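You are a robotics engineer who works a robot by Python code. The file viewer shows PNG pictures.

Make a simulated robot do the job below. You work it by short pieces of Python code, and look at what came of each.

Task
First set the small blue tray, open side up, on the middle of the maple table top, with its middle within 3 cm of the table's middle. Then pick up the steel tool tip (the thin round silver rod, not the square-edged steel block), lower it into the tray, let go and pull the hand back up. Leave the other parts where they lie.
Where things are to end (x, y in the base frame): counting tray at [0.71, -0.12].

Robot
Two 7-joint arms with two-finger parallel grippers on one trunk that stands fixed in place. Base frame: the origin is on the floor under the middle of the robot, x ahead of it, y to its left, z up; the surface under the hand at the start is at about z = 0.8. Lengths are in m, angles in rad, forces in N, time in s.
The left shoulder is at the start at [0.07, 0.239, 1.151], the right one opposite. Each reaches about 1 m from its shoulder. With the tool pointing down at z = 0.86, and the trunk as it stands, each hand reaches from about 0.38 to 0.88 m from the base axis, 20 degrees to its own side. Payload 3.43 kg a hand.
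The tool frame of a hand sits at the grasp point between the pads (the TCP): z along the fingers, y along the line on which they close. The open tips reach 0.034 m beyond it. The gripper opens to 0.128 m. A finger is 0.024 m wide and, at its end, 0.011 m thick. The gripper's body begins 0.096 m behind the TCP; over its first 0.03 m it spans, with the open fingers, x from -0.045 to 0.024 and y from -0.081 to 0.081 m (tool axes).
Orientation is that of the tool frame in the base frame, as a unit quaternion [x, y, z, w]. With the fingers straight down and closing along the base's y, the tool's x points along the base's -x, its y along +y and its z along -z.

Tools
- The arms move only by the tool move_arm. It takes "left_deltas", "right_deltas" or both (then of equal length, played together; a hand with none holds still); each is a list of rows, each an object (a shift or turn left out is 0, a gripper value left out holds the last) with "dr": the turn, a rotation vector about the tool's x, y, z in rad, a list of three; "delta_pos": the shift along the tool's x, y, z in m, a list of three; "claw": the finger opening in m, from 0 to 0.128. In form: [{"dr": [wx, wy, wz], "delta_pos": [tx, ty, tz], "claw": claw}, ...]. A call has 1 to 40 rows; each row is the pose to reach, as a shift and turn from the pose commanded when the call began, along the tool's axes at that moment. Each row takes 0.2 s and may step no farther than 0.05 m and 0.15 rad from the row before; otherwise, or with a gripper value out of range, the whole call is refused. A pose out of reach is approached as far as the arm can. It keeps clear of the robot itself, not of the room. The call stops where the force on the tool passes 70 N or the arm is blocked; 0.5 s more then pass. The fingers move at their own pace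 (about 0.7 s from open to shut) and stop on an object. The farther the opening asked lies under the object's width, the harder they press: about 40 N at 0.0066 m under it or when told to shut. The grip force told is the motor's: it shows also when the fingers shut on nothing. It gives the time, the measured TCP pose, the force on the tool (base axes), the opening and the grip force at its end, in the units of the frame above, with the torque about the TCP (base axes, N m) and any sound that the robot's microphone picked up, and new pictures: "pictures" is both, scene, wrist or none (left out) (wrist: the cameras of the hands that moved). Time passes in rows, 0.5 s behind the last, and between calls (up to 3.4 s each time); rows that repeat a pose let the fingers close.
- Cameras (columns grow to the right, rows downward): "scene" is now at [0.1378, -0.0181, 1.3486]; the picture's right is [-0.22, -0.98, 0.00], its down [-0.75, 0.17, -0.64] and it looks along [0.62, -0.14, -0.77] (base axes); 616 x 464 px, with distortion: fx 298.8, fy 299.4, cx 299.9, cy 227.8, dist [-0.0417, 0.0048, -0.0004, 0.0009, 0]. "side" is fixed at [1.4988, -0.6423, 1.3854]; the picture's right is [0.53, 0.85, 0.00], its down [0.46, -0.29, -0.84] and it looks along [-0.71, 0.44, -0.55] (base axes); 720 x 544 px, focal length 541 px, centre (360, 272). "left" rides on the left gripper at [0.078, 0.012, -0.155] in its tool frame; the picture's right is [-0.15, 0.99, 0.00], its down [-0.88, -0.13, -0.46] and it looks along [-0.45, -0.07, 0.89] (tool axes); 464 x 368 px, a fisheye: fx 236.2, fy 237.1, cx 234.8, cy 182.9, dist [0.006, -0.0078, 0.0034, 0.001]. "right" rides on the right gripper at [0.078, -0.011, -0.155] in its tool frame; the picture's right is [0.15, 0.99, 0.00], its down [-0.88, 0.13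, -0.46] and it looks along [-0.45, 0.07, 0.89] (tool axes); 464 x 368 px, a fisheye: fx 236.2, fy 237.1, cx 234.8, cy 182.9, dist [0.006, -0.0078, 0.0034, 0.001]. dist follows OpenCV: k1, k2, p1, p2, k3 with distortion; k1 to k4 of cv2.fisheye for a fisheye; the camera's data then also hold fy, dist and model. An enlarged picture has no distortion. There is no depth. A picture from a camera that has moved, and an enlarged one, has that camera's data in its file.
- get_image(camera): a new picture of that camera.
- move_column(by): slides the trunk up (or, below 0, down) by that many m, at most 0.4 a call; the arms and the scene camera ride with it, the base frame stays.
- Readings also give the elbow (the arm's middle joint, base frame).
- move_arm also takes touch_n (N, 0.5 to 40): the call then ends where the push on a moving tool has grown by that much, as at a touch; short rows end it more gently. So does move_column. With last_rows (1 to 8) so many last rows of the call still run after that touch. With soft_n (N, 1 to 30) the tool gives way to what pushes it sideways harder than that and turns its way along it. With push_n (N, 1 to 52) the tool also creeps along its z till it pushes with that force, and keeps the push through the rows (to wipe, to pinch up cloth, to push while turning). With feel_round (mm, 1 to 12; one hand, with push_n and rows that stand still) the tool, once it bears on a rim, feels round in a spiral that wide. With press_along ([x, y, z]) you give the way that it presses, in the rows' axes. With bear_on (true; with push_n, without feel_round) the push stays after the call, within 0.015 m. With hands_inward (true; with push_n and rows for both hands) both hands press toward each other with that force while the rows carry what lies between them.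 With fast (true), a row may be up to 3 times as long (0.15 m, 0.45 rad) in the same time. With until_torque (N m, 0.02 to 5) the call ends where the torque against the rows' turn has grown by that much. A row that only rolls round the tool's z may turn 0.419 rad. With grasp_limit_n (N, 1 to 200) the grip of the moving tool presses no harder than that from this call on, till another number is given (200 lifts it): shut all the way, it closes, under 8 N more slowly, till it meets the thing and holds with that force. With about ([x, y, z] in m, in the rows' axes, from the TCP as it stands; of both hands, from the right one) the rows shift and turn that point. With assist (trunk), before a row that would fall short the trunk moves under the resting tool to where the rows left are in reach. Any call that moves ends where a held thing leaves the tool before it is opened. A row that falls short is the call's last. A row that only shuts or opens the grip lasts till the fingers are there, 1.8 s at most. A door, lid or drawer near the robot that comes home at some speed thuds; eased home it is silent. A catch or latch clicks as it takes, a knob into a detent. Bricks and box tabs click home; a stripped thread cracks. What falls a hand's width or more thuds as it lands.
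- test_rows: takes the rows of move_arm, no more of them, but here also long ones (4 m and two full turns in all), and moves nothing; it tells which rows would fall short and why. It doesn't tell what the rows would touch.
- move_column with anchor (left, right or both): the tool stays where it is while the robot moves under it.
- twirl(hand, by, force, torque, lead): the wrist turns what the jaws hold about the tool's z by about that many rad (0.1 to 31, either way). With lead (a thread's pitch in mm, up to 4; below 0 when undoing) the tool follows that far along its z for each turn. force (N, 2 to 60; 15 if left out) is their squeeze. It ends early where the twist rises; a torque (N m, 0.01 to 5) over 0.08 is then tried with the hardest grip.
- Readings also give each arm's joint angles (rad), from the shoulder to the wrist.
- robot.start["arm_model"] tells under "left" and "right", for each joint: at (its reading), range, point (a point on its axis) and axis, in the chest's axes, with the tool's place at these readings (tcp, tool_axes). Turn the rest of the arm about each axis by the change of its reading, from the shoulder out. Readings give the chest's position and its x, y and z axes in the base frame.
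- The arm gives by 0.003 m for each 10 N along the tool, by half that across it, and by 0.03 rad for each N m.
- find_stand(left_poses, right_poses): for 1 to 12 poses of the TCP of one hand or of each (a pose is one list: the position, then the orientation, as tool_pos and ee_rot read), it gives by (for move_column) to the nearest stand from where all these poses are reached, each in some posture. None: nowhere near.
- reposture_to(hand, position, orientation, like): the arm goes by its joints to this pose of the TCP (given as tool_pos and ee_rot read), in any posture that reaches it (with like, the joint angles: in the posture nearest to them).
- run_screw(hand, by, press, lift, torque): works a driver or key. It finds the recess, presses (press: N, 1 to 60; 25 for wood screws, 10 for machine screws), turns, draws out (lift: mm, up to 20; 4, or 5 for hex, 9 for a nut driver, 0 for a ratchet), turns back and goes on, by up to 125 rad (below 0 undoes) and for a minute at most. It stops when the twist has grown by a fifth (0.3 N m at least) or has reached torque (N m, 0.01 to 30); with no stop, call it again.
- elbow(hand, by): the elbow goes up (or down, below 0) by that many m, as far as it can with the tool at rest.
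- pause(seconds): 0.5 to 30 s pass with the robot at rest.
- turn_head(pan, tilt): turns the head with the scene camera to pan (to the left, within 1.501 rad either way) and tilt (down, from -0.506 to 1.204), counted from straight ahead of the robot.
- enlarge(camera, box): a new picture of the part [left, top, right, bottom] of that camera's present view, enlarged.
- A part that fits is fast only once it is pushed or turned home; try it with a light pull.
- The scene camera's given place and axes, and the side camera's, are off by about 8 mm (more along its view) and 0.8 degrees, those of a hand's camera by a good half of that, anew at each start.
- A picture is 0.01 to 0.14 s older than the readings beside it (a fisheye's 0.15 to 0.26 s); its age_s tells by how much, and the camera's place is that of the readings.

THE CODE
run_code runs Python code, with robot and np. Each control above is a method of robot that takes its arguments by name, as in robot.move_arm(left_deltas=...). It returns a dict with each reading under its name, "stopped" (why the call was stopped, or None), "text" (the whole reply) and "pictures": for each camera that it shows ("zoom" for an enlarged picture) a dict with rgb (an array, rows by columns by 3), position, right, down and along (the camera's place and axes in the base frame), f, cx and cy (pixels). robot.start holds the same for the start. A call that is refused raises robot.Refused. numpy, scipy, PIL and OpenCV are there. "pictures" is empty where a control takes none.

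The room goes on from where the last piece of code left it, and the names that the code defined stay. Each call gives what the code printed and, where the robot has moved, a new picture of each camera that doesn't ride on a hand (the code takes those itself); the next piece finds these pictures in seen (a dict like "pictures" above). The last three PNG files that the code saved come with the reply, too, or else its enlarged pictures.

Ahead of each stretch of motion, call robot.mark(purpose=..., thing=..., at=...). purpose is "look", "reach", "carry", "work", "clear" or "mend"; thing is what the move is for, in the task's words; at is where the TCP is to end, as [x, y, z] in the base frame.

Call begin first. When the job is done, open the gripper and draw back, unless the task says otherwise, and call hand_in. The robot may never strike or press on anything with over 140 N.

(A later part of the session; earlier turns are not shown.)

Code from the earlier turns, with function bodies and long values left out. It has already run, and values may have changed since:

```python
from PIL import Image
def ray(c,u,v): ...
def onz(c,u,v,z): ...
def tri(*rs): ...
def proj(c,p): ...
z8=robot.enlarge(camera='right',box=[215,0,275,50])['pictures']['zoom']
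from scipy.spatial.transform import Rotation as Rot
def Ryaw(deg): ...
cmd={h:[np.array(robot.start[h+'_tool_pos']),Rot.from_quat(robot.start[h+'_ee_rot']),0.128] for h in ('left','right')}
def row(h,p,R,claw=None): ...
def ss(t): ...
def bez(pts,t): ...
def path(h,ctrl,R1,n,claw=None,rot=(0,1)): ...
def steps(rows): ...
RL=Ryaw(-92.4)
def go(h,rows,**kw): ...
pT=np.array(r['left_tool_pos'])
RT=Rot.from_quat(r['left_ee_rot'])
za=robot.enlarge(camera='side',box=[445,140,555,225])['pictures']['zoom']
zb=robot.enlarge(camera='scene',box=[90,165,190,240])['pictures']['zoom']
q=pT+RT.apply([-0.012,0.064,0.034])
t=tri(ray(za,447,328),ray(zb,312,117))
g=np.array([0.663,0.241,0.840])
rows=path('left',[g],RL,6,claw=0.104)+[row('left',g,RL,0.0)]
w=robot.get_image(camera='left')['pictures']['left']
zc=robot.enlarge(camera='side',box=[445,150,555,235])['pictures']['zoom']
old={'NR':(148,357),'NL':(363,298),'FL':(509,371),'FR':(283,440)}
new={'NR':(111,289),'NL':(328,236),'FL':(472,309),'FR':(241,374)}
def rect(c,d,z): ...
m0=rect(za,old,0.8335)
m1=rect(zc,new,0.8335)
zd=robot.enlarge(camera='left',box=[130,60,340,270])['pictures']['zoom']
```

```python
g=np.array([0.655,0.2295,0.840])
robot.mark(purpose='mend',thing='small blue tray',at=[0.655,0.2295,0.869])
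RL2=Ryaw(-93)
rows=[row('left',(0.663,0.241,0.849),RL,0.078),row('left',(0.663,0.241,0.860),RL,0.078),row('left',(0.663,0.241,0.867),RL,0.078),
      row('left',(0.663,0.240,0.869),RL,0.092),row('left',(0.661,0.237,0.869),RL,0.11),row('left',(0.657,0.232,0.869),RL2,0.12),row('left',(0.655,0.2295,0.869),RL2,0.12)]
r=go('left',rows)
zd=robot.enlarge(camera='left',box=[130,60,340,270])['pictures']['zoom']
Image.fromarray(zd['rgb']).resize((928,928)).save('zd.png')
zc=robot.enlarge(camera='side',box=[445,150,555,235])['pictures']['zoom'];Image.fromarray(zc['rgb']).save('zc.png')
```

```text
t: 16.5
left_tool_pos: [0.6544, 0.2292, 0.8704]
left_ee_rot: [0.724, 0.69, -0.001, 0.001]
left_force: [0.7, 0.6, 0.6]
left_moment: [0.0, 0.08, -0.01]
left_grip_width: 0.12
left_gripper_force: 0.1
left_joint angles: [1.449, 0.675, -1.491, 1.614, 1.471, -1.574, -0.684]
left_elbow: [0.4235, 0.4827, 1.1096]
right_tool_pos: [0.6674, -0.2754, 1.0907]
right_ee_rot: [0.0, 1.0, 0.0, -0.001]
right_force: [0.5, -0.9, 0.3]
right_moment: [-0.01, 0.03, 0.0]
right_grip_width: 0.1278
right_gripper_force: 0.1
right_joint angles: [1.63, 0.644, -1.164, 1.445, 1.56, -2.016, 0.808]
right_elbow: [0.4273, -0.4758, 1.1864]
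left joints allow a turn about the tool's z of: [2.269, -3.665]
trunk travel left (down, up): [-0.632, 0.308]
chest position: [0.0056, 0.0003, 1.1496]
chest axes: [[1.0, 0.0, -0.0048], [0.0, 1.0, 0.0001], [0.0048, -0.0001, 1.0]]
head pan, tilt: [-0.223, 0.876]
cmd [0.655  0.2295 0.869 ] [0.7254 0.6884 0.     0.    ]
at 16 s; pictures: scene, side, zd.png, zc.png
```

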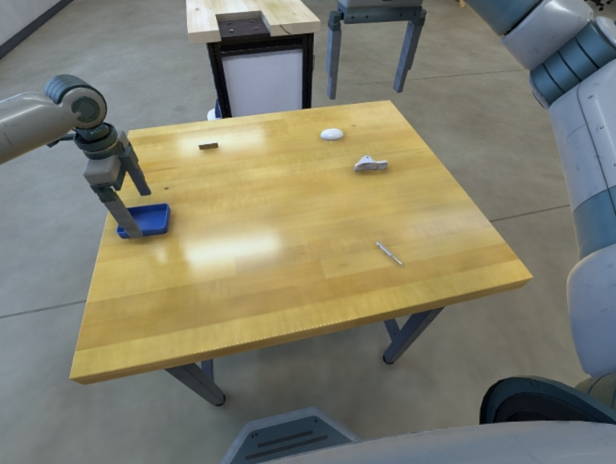

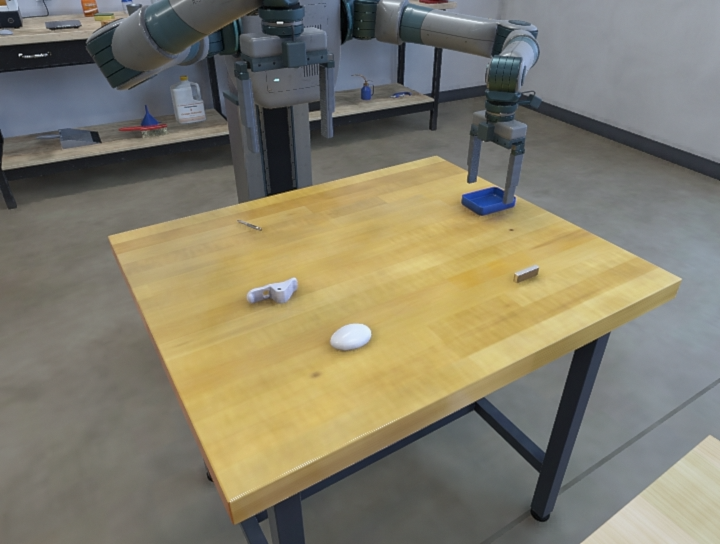

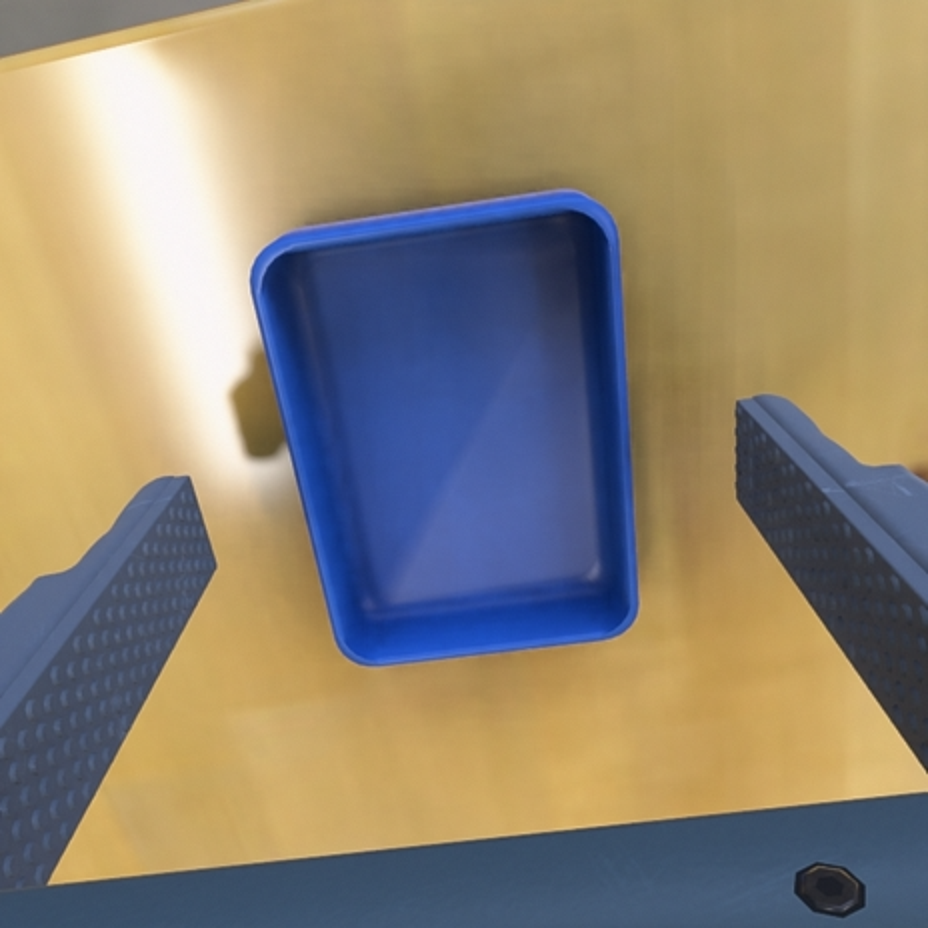

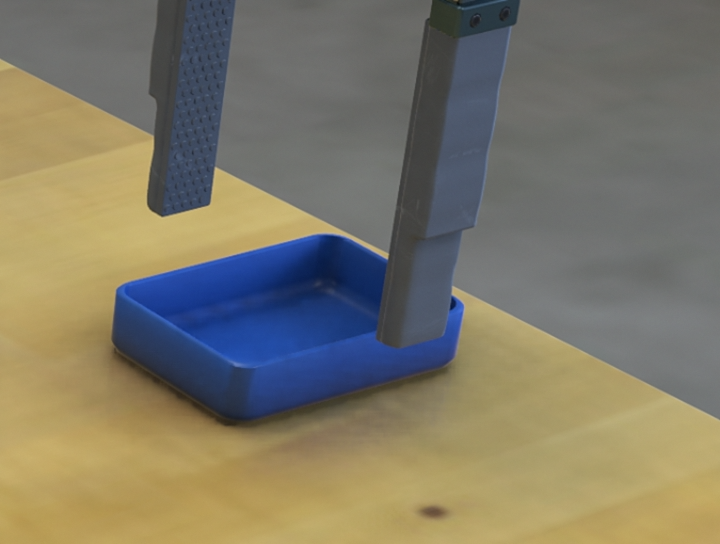

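```python
g=np.array([0.6535,0.2305,0.840])
robot.mark(purpose='reach',thing='small blue tray',at=g.tolist())
r=go('left',path('left',[g],RL2,6))
if r['stopped'] is None and r['left_tool_pos'][2]<0.845 and abs(r['left_force'][2])<5:
    r=go('left',[{'claw':0.0}],grasp_limit_n=15)
zd=robot.enlarge(camera='left',box=[130,60,340,270])['pictures']['zoom']
Image.fromarray(zd['rgb']).resize((928,928)).save('zd.png')
zc=robot.enlarge(camera='side',box=[445,150,555,235])['pictures']['zoom'];Image.fromarray(zc['rgb']).save('zc.png')
```

```text
t: 18.1
left_tool_pos: [0.651, 0.2311, 0.8417]
left_ee_rot: [0.724, 0.69, -0.001, 0.001]
left_force: [0.4, 0.6, 0.0]
left_moment: [0.01, 0.03, 0.02]
left_grip_width: 0.12
left_gripper_force: 0.0
left_joint angles: [1.405, 0.675, -1.499, 1.607, 1.438, -1.539, -0.689]
left_elbow: [0.42, 0.4801, 1.0953]
right_tool_pos: [0.6674, -0.2752, 1.0905]
right_ee_rot: [0.0, 1.0, 0.0, -0.001]
right_force: [-0.3, 0.1, -0.4]
right_moment: [0.03, 0.04, -0.02]
right_grip_width: 0.1278
right_gripper_force: 0.2
right_joint angles: [1.63, 0.644, -1.164, 1.447, 1.56, -2.014, 0.808]
right_elbow: [0.4273, -0.4758, 1.1864]
left joints allow a turn about the tool's z of: [2.269, -3.665]
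trunk travel left (down, up): [-0.632, 0.308]
chest position: [0.0056, 0.0004, 1.1496]
chest axes: [[1.0, 0.0, -0.0048], [0.0, 1.0, 0.0], [0.0048, 0.0, 1.0]]
head pan, tilt: [-0.223, 0.876]
cmd [0.6535 0.2305 0.84  ] [0.7254 0.6884 0.     0.    ]
t: 21.8
left_tool_pos: [0.6509, 0.2307, 0.8416]
left_ee_rot: [0.724, 0.69, -0.001, 0.0]
left_force: [0.0, 0.0, 0.2]
left_mean force: [-0.02, -0.01, 0.19]
left_moment: [-0.03, -0.05, -0.04]
left_grip_width: 0.0793
left_gripper_force: 11.8
left_joint angles: [1.405, 0.674, -1.497, 1.606, 1.44, -1.541, -0.691]
left_elbow: [0.4187, 0.4799, 1.0953]
right_tool_pos: [0.6674, -0.2753, 1.0903]
right_ee_rot: [0.0, 1.0, 0.0, -0.001]
right_force: [0.3, -0.8, 0.1]
right_mean force: [-0.06, -0.04, 0.03]
right_moment: [0.0, 0.02, -0.02]
right_grip_width: 0.1278
right_gripper_force: 0.0
right_joint angles: [1.63, 0.644, -1.164, 1.447, 1.56, -2.014, 0.808]
right_elbow: [0.4273, -0.4758, 1.1864]
left joints allow a turn about the tool's z of: [2.269, -3.665]
trunk travel left (down, up): [-0.632, 0.308]
chest position: [0.0055, 0.0003, 1.1496]
chest axes: [[1.0, 0.0, -0.0047], [0.0, 1.0, 0.0001], [0.0047, -0.0001, 1.0]]
head pan, tilt: [-0.223, 0.876]
cmd [0.6535 0.2305 0.84  ] [0.7254 0.6884 0.     0.    ]
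at 22 s; pictures: scene, side, zd.png, zc.png
```

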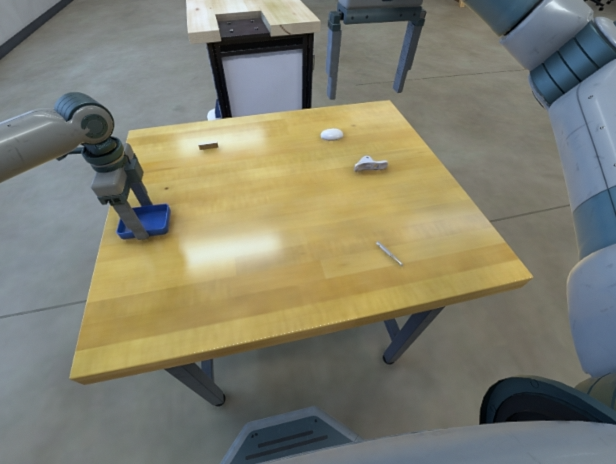

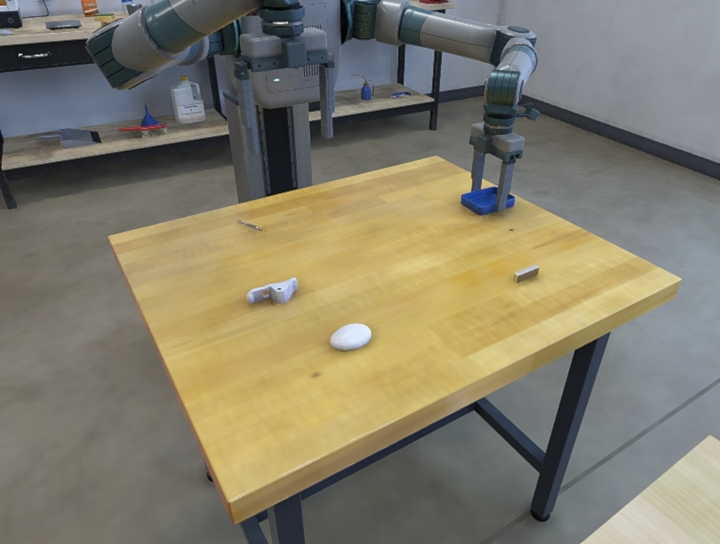

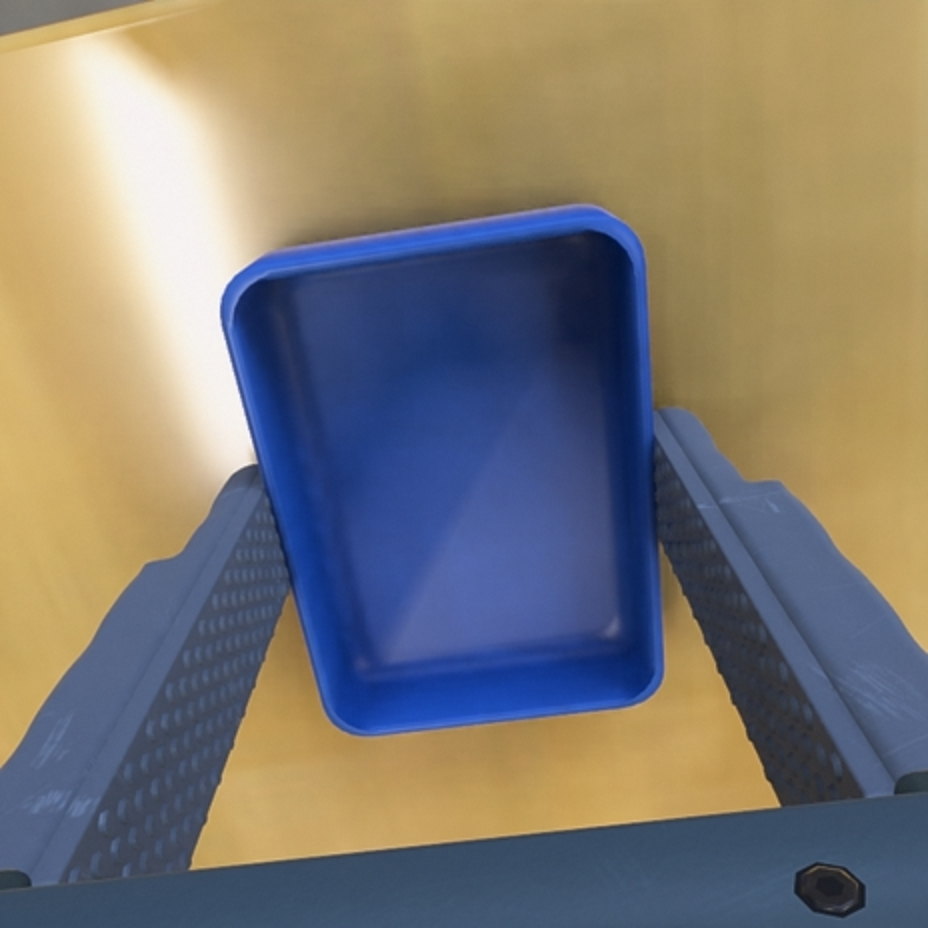

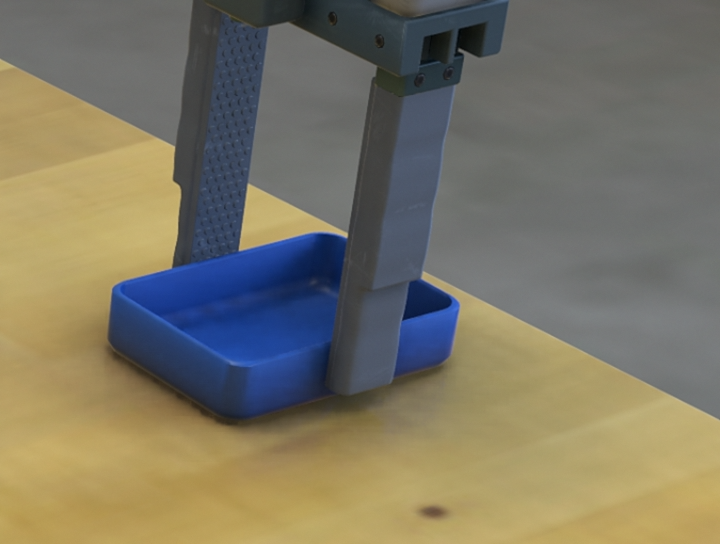

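```python
print('back by right cam',onz(z8,240,158,0.803))
bdir=np.array([np.cos(np.radians(23)),np.sin(np.radians(23)),0])
print(onz(z8,240,158,0.803)-0.034*bdir)
goal=np.array([0.71,-0.12,0.841])
def carry_rows(h,goal,R1,n,lift,rot=(0.15,0.8)):
    p0,Rr,_=cmd[h]; rv=(Rr.inv()*R1).as_rotvec(); rows=[];P_=[]
    for i in range(1,n+1):
        t=i/n
        s=ss((t-0.1)/0.7)
        p=p0+(goal-p0)*s
        p[2]+=lift*ss(t/0.3)*(1-ss((t-0.6)/0.4))
        P_.append(p)
        rows.append(row(h,p,Rr*Rot.from_rotvec(rv*ss((t-rot[0])/(rot[1]-rot[0])))))
    return rows,np.array(P_)
Lr,PP=carry_rows('left',goal,RL2,26,0.055)
RB=Ryaw(23)
preB=np.array([0.451,-0.293,0.885])
Rr_=path('right',[(0.52,-0.30,1.04),(0.451,-0.293,0.98),preB],RB,20,claw=0.04)
Rr_=Rr_+[Rr_[-1]]*6
print(PP,steps(Lr),steps(Rr_))
print(robot.test_rows(left_deltas=Lr,right_deltas=Rr_)['text'])
```

```text
back by right cam [ 0.4806 -0.281   0.803 ]
[ 0.4493 -0.2943  0.803 ]
[[ 0.6535  0.2305  0.8425]
 [ 0.6535  0.2305  0.849 ]
 [ 0.6536  0.23    0.8582]
 [ 0.6545  0.2246  0.8686]
 [ 0.6562  0.2138  0.8789]
 [ 0.6587  0.1984  0.8877]
 [ 0.6618  0.1789  0.8935]
 [ 0.6655  0.1562  0.8952]
 [ 0.6695  0.131   0.8953]
 [ 0.6739  0.1038  0.8954]
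 [ 0.6785  0.0754  0.8954]
 [ 0.6831  0.0466  0.8955]
 [ 0.6878  0.018   0.8956]
 [ 0.6922 -0.0098  0.8957]
 [ 0.6964 -0.0359  0.8958]
 [ 0.7003 -0.0597  0.8956]
 [ 0.7036 -0.0805  0.8932]
 [ 0.7064 -0.0977  0.8885]
 [ 0.7085 -0.1104  0.8822]
 [ 0.7097 -0.118   0.8748]
 [ 0.71   -0.12    0.8669]
 [ 0.71   -0.12    0.8591]
 [ 0.71   -0.12    0.8521]
 [ 0.71   -0.12    0.8463]
 [ 0.71   -0.12    0.8424]
 [ 0.71   -0.12    0.841 ]] (np.float64(0.02921681012738782), np.float64(0.0)) (np.float64(0.024030918819680086), np.float64(0.030006940570406045))
every row is in reach
at 22 s; pictures: scene, side
```

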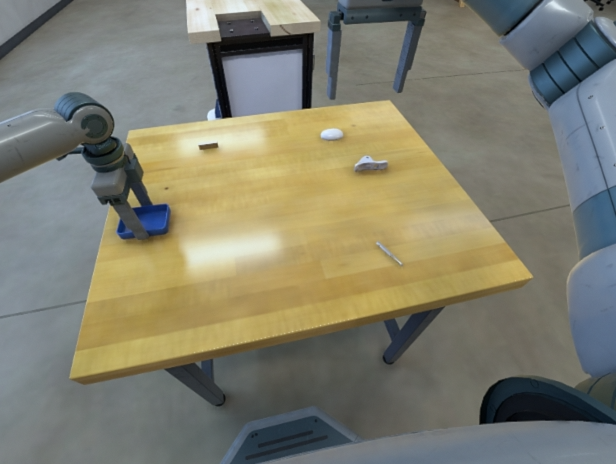

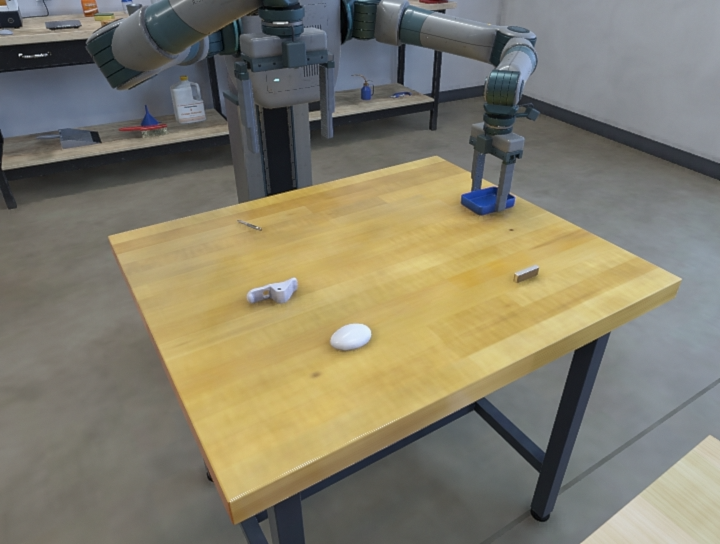

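```python
robot.mark(purpose='carry',thing='small blue tray',at=goal.tolist())
r=robot.move_arm(left_deltas=Lr,right_deltas=Rr_,pictures='wrist')
print(r['text'])
if r['stopped'] is None:
    cmd['left']=[goal.copy(),RL2,0.0]; cmd['right']=[preB.copy(),RB,0.04]
u=proj(seen['side'],[0.715,-0.117,0.83]);print(u)
ze=robot.enlarge(camera='side',box=[int(u[0]-55),int(u[1]-42),int(u[0]+55),int(u[1]+42)])['pictures']['zoom'];Image.fromarray(ze['rgb']).save('ze.png')
zf=robot.enlarge(camera='right',box=[165,70,305,210])['pictures']['zoom']
Image.fromarray(zf['rgb']).resize((928,928)).save('zf.png')
```

```text
t: 28.5
left_tool_pos: [0.7089, -0.1189, 0.8415]
left_ee_rot: [0.724, 0.69, -0.001, 0.001]
left_force: [-0.3, -0.5, 1.3]
left_moment: [-0.02, 0.08, 0.02]
left_grip_width: 0.0793
left_gripper_force: 12.0
left_joint angles: [1.435, -0.161, -1.517, 0.796, 1.421, -1.525, -0.665]
left_elbow: [0.4827, 0.1377, 1.0996]
right_tool_pos: [0.4497, -0.2943, 0.8861]
right_ee_rot: [-0.197, 0.98, -0.002, -0.001]
right_force: [-0.4, -0.3, 0.1]
right_moment: [-0.05, -0.05, 0.01]
right_grip_width: 0.041
right_gripper_force: 0.0
right_joint angles: [1.492, 1.065, -1.571, 2.306, 1.492, -1.548, 0.843]
right_elbow: [0.3045, -0.596, 1.1354]
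left joints allow a turn about the tool's z of: [2.269, -3.665]
right joints allow a turn about the tool's z of: [2.094, -3.84]
trunk travel left (down, up): [-0.632, 0.308]
chest position: [0.0055, -0.0028, 1.1547]
chest axes: [[1.0, 0.0, -0.0042], [0.0, 1.0, 0.002], [0.0042, -0.002, 1.0]]
head pan, tilt: [-0.223, 0.876]
[376.5207 246.9965]
at 29 s; pictures: scene, side, ze.png, zf.png
```

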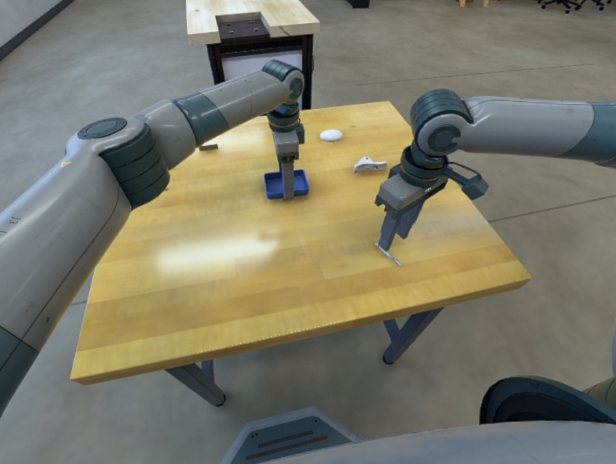

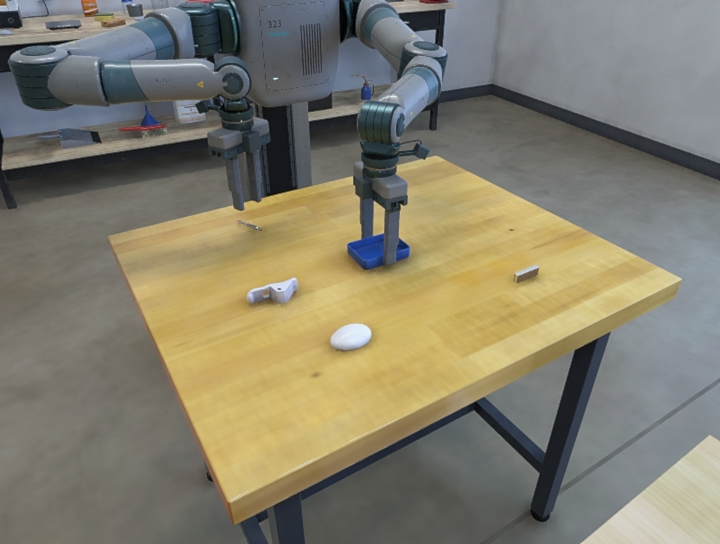

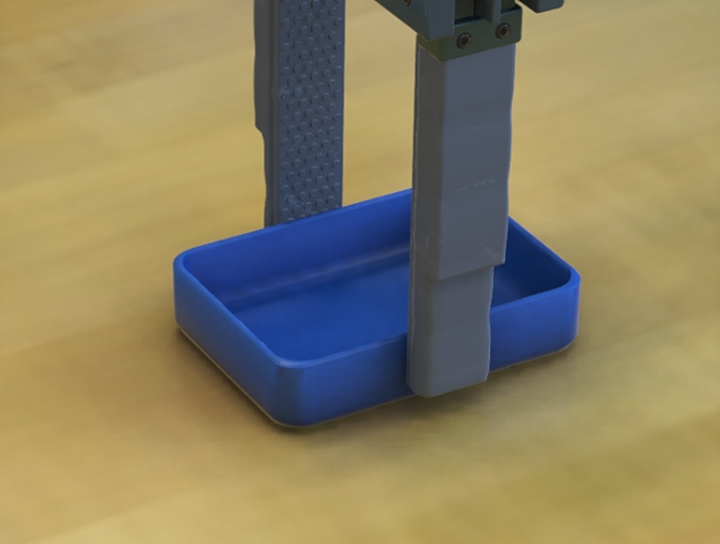

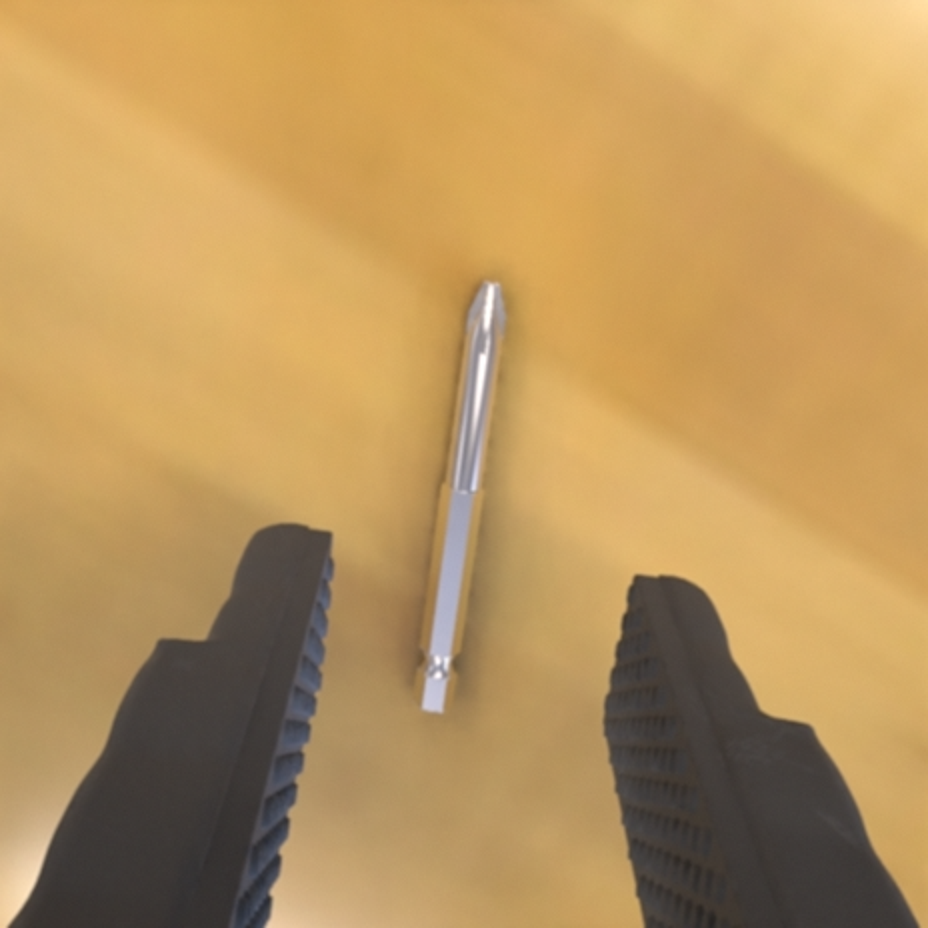

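```python
pR=np.array(r['right_tool_pos']);RR=Rot.from_quat(r['right_ee_rot'])
away=np.array([0.68,0.14,0.97])
robot.mark(purpose='clear',thing='small blue tray',at=away.tolist())
r=go('left',[{'claw':0.118}])
if r['left_grip_width']>0.11:
    rows=path('left',[(0.71,-0.12,0.93),(0.71,-0.12,0.97),away],RL2,14)
    print(steps(rows))
    r=go('left',rows)
tip=onz(zf,491/2,283/2,0.803);back=onz(zf,432/2,712/2,0.8063);d=back-tip
print(tip,back,np.linalg.norm(d),np.degrees(np.arctan2(d[1],d[0])))
for sy in (1,-1): print(sy,proj(zf,pR+RR.apply([0.012,0.0205*sy,0.034]))*2)
zg=robot.enlarge(camera='side',box=[210,180,290,240])['pictures']['zoom'];Image.fromarray(zg['rgb']).save('zg.png')
zh=robot.enlarge(camera='scene',box=[355,220,425,275])['pictures']['zoom'];Image.fromarray(zh['rgb']).save('zh.png')
```

```text
t: 29.3
left_tool_pos: [0.7093, -0.1204, 0.8416]
left_ee_rot: [0.724, 0.69, -0.001, 0.0]
left_force: [0.4, -0.2, 0.1]
left_mean force: [0.14, -0.24, 0.48]
left_moment: [0.04, 0.0, 0.01]
left_grip_width: 0.1182
left_gripper_force: 0.0
left_joint angles: [1.435, -0.166, -1.517, 0.785, 1.422, -1.525, -0.67]
left_elbow: [0.4864, 0.1375, 1.1035]
right_tool_pos: [0.4497, -0.2942, 0.8862]
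right_ee_rot: [-0.197, 0.98, -0.002, -0.001]
right_force: [-0.3, 0.3, -1.1]
right_mean force: [0.13, 0.25, 0.18]
right_moment: [0.01, -0.01, 0.01]
right_grip_width: 0.041
right_gripper_force: 0.1
right_joint angles: [1.492, 1.065, -1.569, 2.306, 1.492, -1.55, 0.843]
right_elbow: [0.3045, -0.596, 1.1354]
left joints allow a turn about the tool's z of: [2.269, -3.665]
trunk travel left (down, up): [-0.632, 0.308]
chest position: [0.0055, -0.0028, 1.1547]
chest axes: [[1.0, 0.0, -0.0043], [0.0, 1.0, 0.002], [0.0043, -0.002, 1.0]]
head pan, tilt: [-0.223, 0.876]
cmd [ 0.71  -0.12   0.841] [0.7254 0.6884 0.     0.    ]
(np.float64(0.036384683047357806), np.float64(0.0))
t: 32.6
left_tool_pos: [0.6781, 0.1406, 0.9716]
left_ee_rot: [0.724, 0.69, -0.001, 0.0]
left_force: [-0.4, -0.9, -0.1]
left_moment: [0.01, 0.0, 0.04]
left_grip_width: 0.1182
left_gripper_force: 0.0
left_joint angles: [1.585, 0.469, -1.431, 1.471, 1.567, -1.712, -0.618]
left_elbow: [0.467, 0.4046, 1.1621]
right_tool_pos: [0.4497, -0.294, 0.8863]
right_ee_rot: [-0.197, 0.98, -0.002, -0.001]
right_force: [-0.5, -0.1, -0.3]
right_moment: [-0.02, -0.01, -0.03]
right_grip_width: 0.041
right_gripper_force: 0.1
right_joint angles: [1.497, 1.068, -1.566, 2.306, 1.499, -1.552, 0.84]
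right_elbow: [0.3039, -0.5975, 1.1344]
left joints allow a turn about the tool's z of: [2.269, -3.491]
trunk travel left (down, up): [-0.632, 0.308]
chest position: [0.0057, -0.0002, 1.1507]
chest axes: [[1.0, 0.0, -0.0041], [0.0, 1.0, 0.0007], [0.0041, -0.0007, 1.0]]
head pan, tilt: [-0.223, 0.876]
cmd [0.68 0.14 0.97] [0.7254 0.6884 0.     0.    ]
[ 0.4115 -0.3127  0.803 ] [ 0.4821 -0.282   0.8063] 0.07703487730361235 23.527658015346137
1 [619.2529 577.7988]
-1 [335.1151 537.3216]
at 33 s; pictures: scene, side, zg.png, zh.png
```

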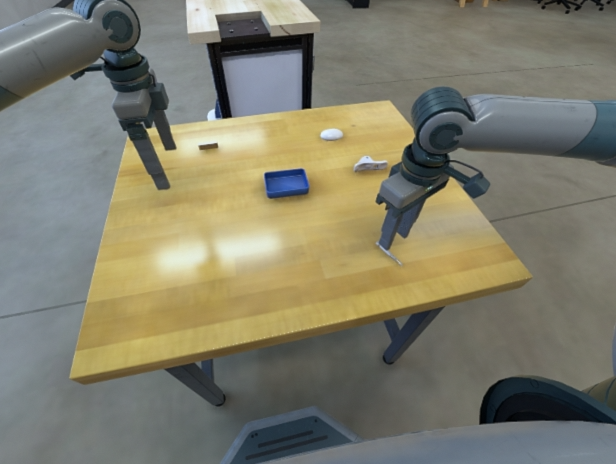

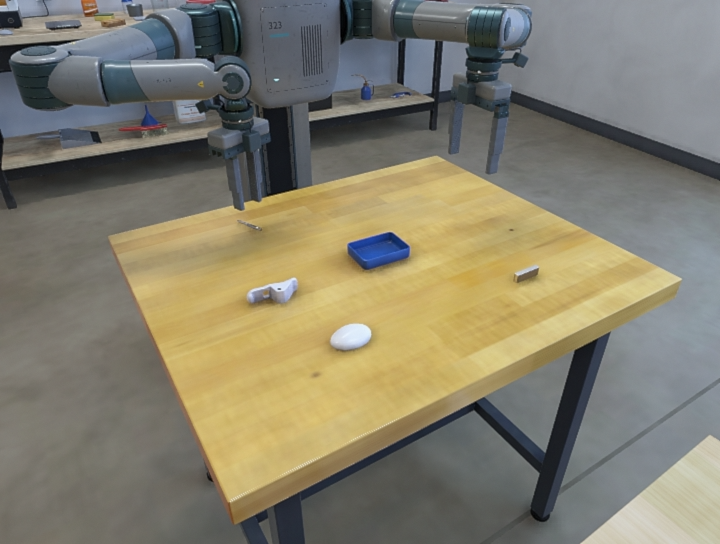

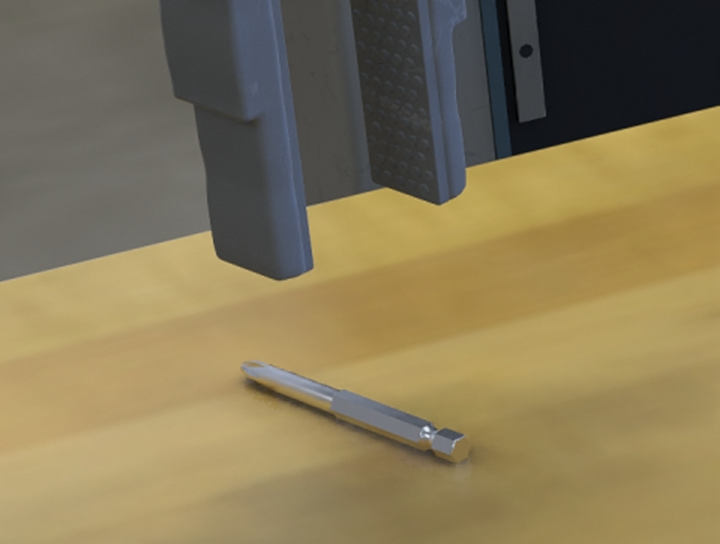

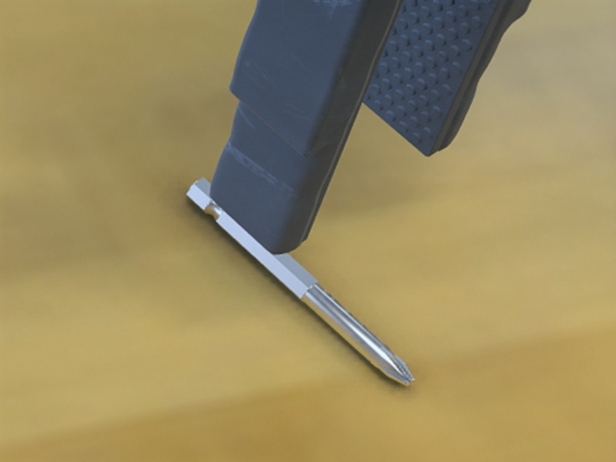

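```python
pR=np.array(r['right_tool_pos']);RR=Rot.from_quat(r['right_ee_rot'])
q=pR+RR.apply([0.012,0.0205,0.034])
t=tri(ray(zg,372,182),ray(zh,306,240));bias=t[0]-q;print(q,t,bias)
for n,a,b in [('tip',(412,382),(243,367)),('back',(195,187),(461,449)),('step',(309,292),(336,401))]:
    t=tri(ray(zh,*a),ray(zg,*b));print(n,t[0]-bias,t[1])
print(tri(ray(zf,432/2,712/2),ray(z8,241,152)))
```

```text
[ 0.4307 -0.2799  0.8523] (array([ 0.4382, -0.2715,  0.861 ]), [0.0016, 0.0016]) [0.0075 0.0084 0.0087]
tip [ 0.4141 -0.3137  0.8028] [0.0017, 0.0017]
back [ 0.4839 -0.2839  0.8029] [0.0013, 0.0013]
step [ 0.4451 -0.3002  0.8032] [0.0008, 0.0008]
(array([ 0.4809, -0.2817,  0.8085]), [0.0008, 0.0008])
at 33 s; pictures: none, as the robot has not moved
```

```python
gb=np.array([0.452,-0.2965,0.834]);RB2=Ryaw(23.4)
robot.mark(purpose='reach',thing='steel tool tip',at=gb.tolist())
r=go('right',path('right',[gb],RB2,9))
if r['stopped'] is None and r['right_tool_pos'][2]<0.8362 and abs(r['right_force'][2])<4:
    r=go('right',[{'claw':0.0}],grasp_limit_n=20)
zf=robot.enlarge(camera='right',box=[165,90,305,230])['pictures']['zoom']
Image.fromarray(zf['rgb']).resize((928,928)).save('zf.png')
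zg=robot.enlarge(camera='side',box=[210,190,290,250])['pictures']['zoom'];Image.fromarray(zg['rgb']).save('zg.png')
```

```text
t: 34.7
left_tool_pos: [0.6782, 0.1406, 0.9716]
left_ee_rot: [0.724, 0.69, -0.001, 0.0]
left_force: [-0.7, 0.0, 0.6]
left_moment: [0.0, 0.0, 0.0]
left_grip_width: 0.1182
left_gripper_force: 0.1
left_joint angles: [1.585, 0.469, -1.431, 1.471, 1.567, -1.714, -0.618]
left_elbow: [0.4643, 0.4048, 1.1611]
right_tool_pos: [0.4502, -0.2971, 0.8363]
right_ee_rot: [-0.202, 0.979, -0.001, 0.0]
right_force: [0.2, -0.4, -0.5]
right_moment: [0.01, 0.0, 0.02]
right_grip_width: 0.041
right_gripper_force: 0.0
right_joint angles: [1.398, 1.068, -1.606, 2.278, 1.382, -1.485, 0.812]
right_elbow: [0.3007, -0.5984, 1.1109]
right joints allow a turn about the tool's z of: [2.094, -3.84]
trunk travel left (down, up): [-0.632, 0.308]
chest position: [0.0057, -0.0003, 1.1507]
chest axes: [[1.0, 0.0, -0.0042], [0.0, 1.0, 0.0008], [0.0042, -0.0008, 1.0]]
head pan, tilt: [-0.223, 0.876]
cmd [ 0.452  -0.2965  0.834 ] [-0.2028  0.9792  0.      0.    ]
at 35 s; pictures: scene, side, zf.png, zg.png
```

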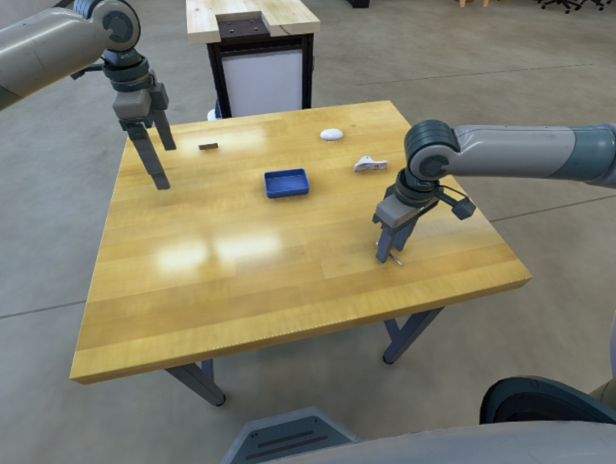

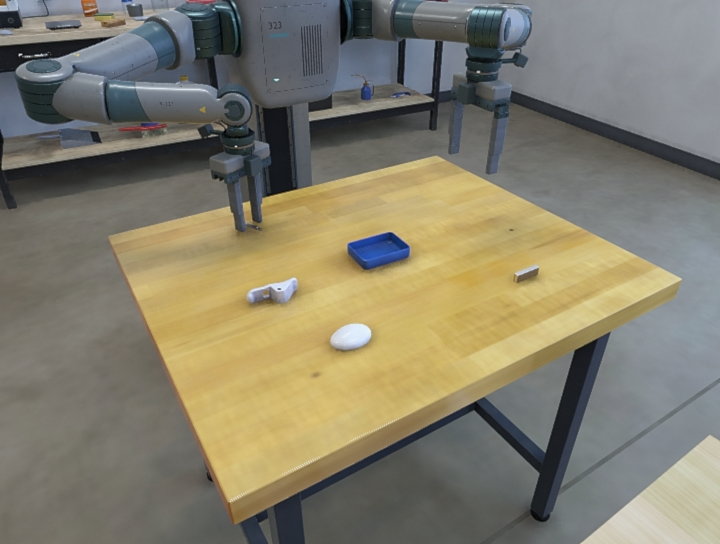

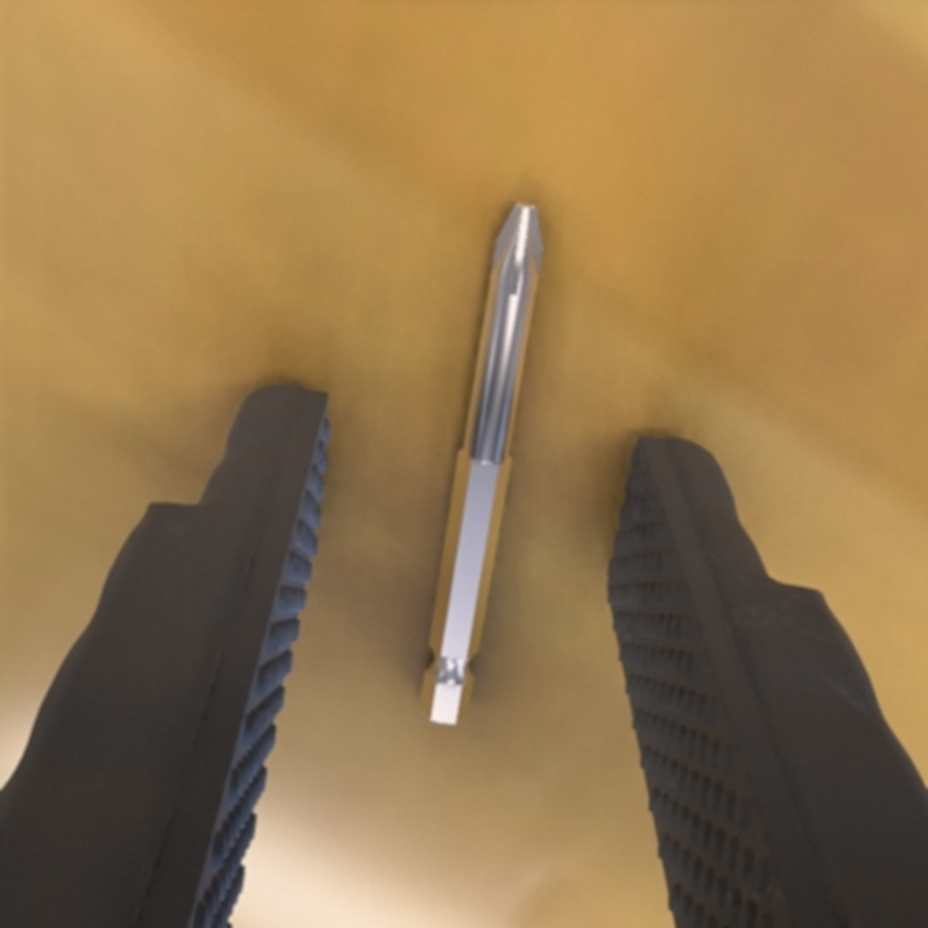

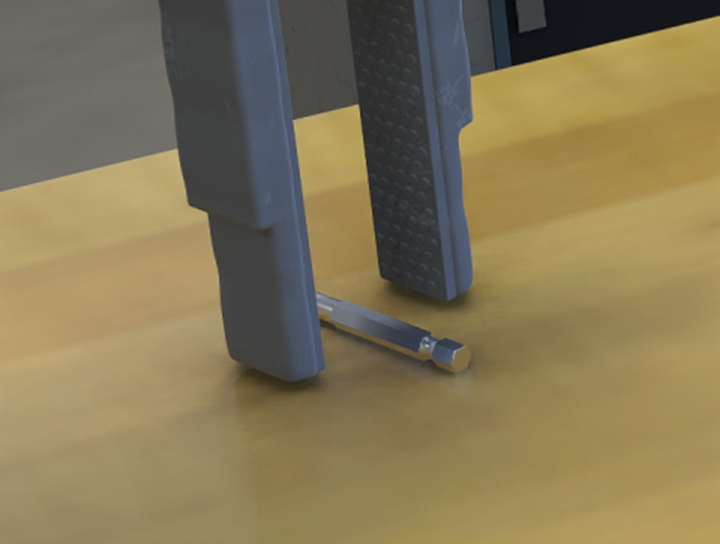

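```python
gb=np.array([0.452,-0.2965,0.8324])
r=go('right',[row('right',gb,RB2,0.034),row('right',gb,RB2,0.026),row('right',gb,RB2,0.018),row('right',gb,RB2,0.0)],grasp_limit_n=20)
zf=robot.enlarge(camera='right',box=[165,90,305,230])['pictures']['zoom']
Image.fromarray(zf['rgb']).resize((928,928)).save('zf.png')
zg=robot.enlarge(camera='side',box=[210,190,290,250])['pictures']['zoom'];Image.fromarray(zg['rgb']).save('zg.png')
ze2=robot.enlarge(camera='side',box=[321,204,431,288])['pictures']['zoom'];Image.fromarray(ze2['rgb']).save('ze.png')
```

```text
t: 37.0
left_tool_pos: [0.6782, 0.1406, 0.9717]
left_ee_rot: [0.724, 0.69, -0.001, 0.0]
left_force: [0.3, 0.5, 0.2]
left_mean force: [-0.08, -0.13, -0.08]
left_moment: [-0.01, 0.01, -0.03]
left_grip_width: 0.1182
left_gripper_force: 0.0
left_joint angles: [1.585, 0.469, -1.431, 1.47, 1.567, -1.714, -0.618]
left_elbow: [0.4643, 0.4048, 1.1611]
right_tool_pos: [0.4511, -0.2977, 0.8339]
right_ee_rot: [-0.201, 0.98, 0.001, 0.0]
right_force: [0.5, -1.6, 0.1]
right_mean force: [-0.18, 0.01, 0.17]
right_moment: [0.0, 0.01, -0.03]
right_grip_width: 0.006
right_gripper_force: 21.0
right_joint angles: [1.393, 1.07, -1.606, 2.274, 1.379, -1.48, 0.808]
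right_elbow: [0.3003, -0.6011, 1.1091]
right joints allow a turn about the tool's z of: [2.094, -3.84]
trunk travel left (down, up): [-0.632, 0.308]
chest position: [0.0057, -0.0003, 1.1507]
chest axes: [[1.0, 0.0, -0.0041], [0.0, 1.0, 0.0008], [0.0041, -0.0008, 1.0]]
head pan, tilt: [-0.223, 0.876]
cmd [ 0.452  -0.2965  0.8324] [-0.2028  0.9792  0.      0.    ]
at 37 s; pictures: scene, side, zf.png, zg.png, ze.png
```

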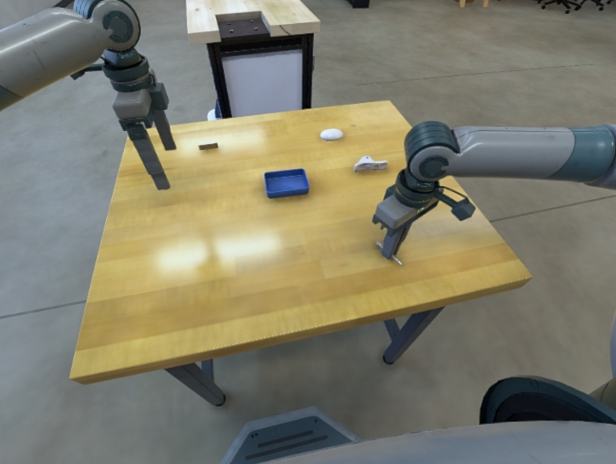

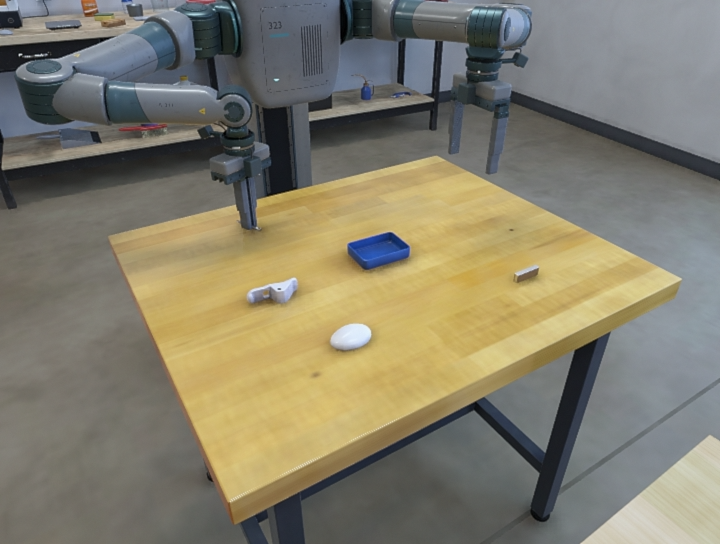

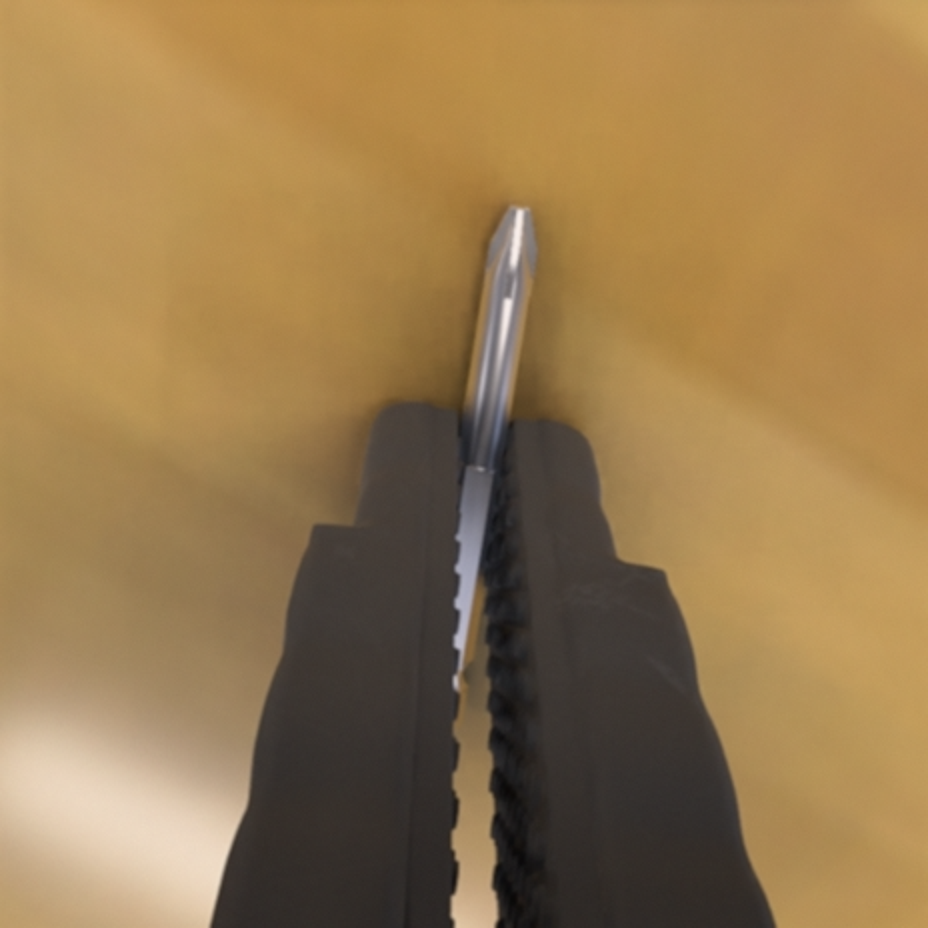

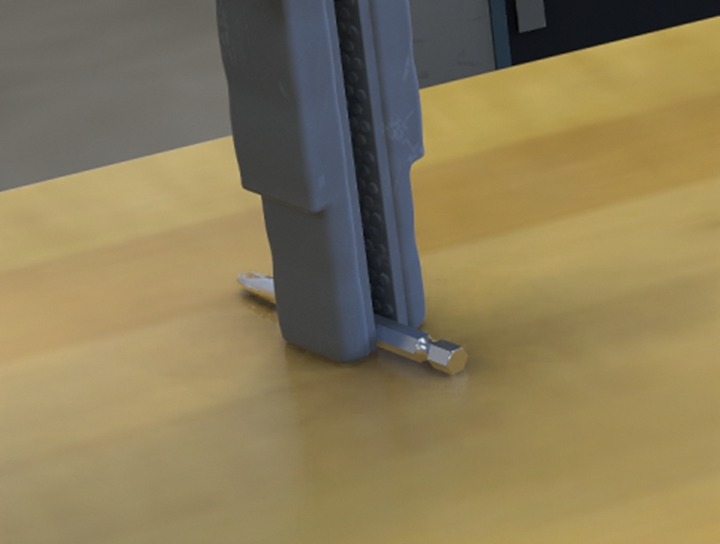

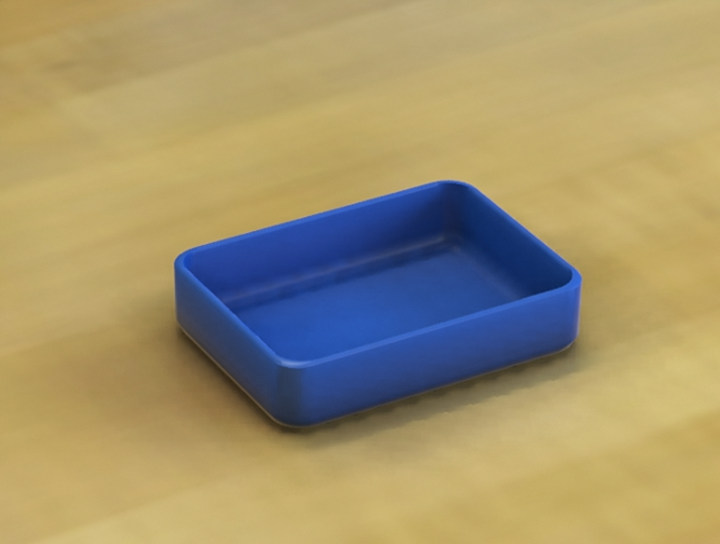

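```python
RP=Ryaw(87.2)
over=np.array([0.710,-0.1175,0.874])
p0=cmd['right'][0].copy(); Rr=cmd['right'][1]; rv=(Rr.inv()*RP).as_rotvec(); rows=[]; n=22
for i in range(1,n+1):
    t=i/n; s=ss((t-0.12)/0.8)
    p=p0+(over-p0)*s
    p[2]=p0[2]+(0.90-p0[2])*ss(t/0.4)+(over[2]-0.90)*ss((t-0.7)/0.3)
    rows.append(row('right',p,Rr*Rot.from_rotvec(rv*ss((t-0.15)/0.75))))
print(steps(rows)); tr=robot.test_rows(right_deltas=rows)['text'];print(tr)
if 'every row' in tr:
    robot.mark(purpose='carry',thing='steel tool tip',at=[0.710,-0.1175,0.837])
    r=go('right',rows)
zf=robot.enlarge(camera='right',box=[130,50,340,260])['pictures']['zoom']
Image.fromarray(zf['rgb']).resize((928,928)).save('zf.png')
ze2=robot.enlarge(camera='side',box=[321,204,431,288])['pictures']['zoom'];Image.fromarray(ze2['rgb']).save('ze.png')
```

```text
(np.float64(0.02673254162066889), np.float64(0.10110143702642838))
every row is in reach
t: 42.0
left_tool_pos: [0.6781, 0.1408, 0.9708]
left_ee_rot: [0.724, 0.69, -0.001, 0.0]
left_force: [1.0, -0.1, -0.2]
left_moment: [0.0, 0.03, 0.0]
left_grip_width: 0.1182
left_gripper_force: 0.0
left_joint angles: [1.583, 0.471, -1.433, 1.475, 1.566, -1.71, -0.616]
left_elbow: [0.4648, 0.4041, 1.1619]
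right_tool_pos: [0.7085, -0.1179, 0.8755]
right_ee_rot: [-0.689, 0.724, 0.001, 0.002]
right_force: [0.2, -1.1, 0.5]
right_moment: [0.01, -0.04, 0.02]
right_grip_width: 0.006
right_gripper_force: 20.2
right_joint angles: [1.511, 0.387, -1.573, 1.326, 1.52, -1.527, -0.581]
right_elbow: [0.4767, -0.3686, 1.1283]
right joints allow a turn about the tool's z of: [3.491, -2.269]
trunk travel left (down, up): [-0.632, 0.308]
chest position: [0.0053, 0.0012, 1.1539]
chest axes: [[1.0, 0.0, -0.0052], [0.0, 1.0, -0.0001], [0.0052, 0.0001, 1.0]]
head pan, tilt: [-0.223, 0.876]
cmd [ 0.71   -0.1175  0.874 ] [-0.6896  0.7242  0.      0.    ]
at 42 s; pictures: scene, side, zf.png, ze.png
```

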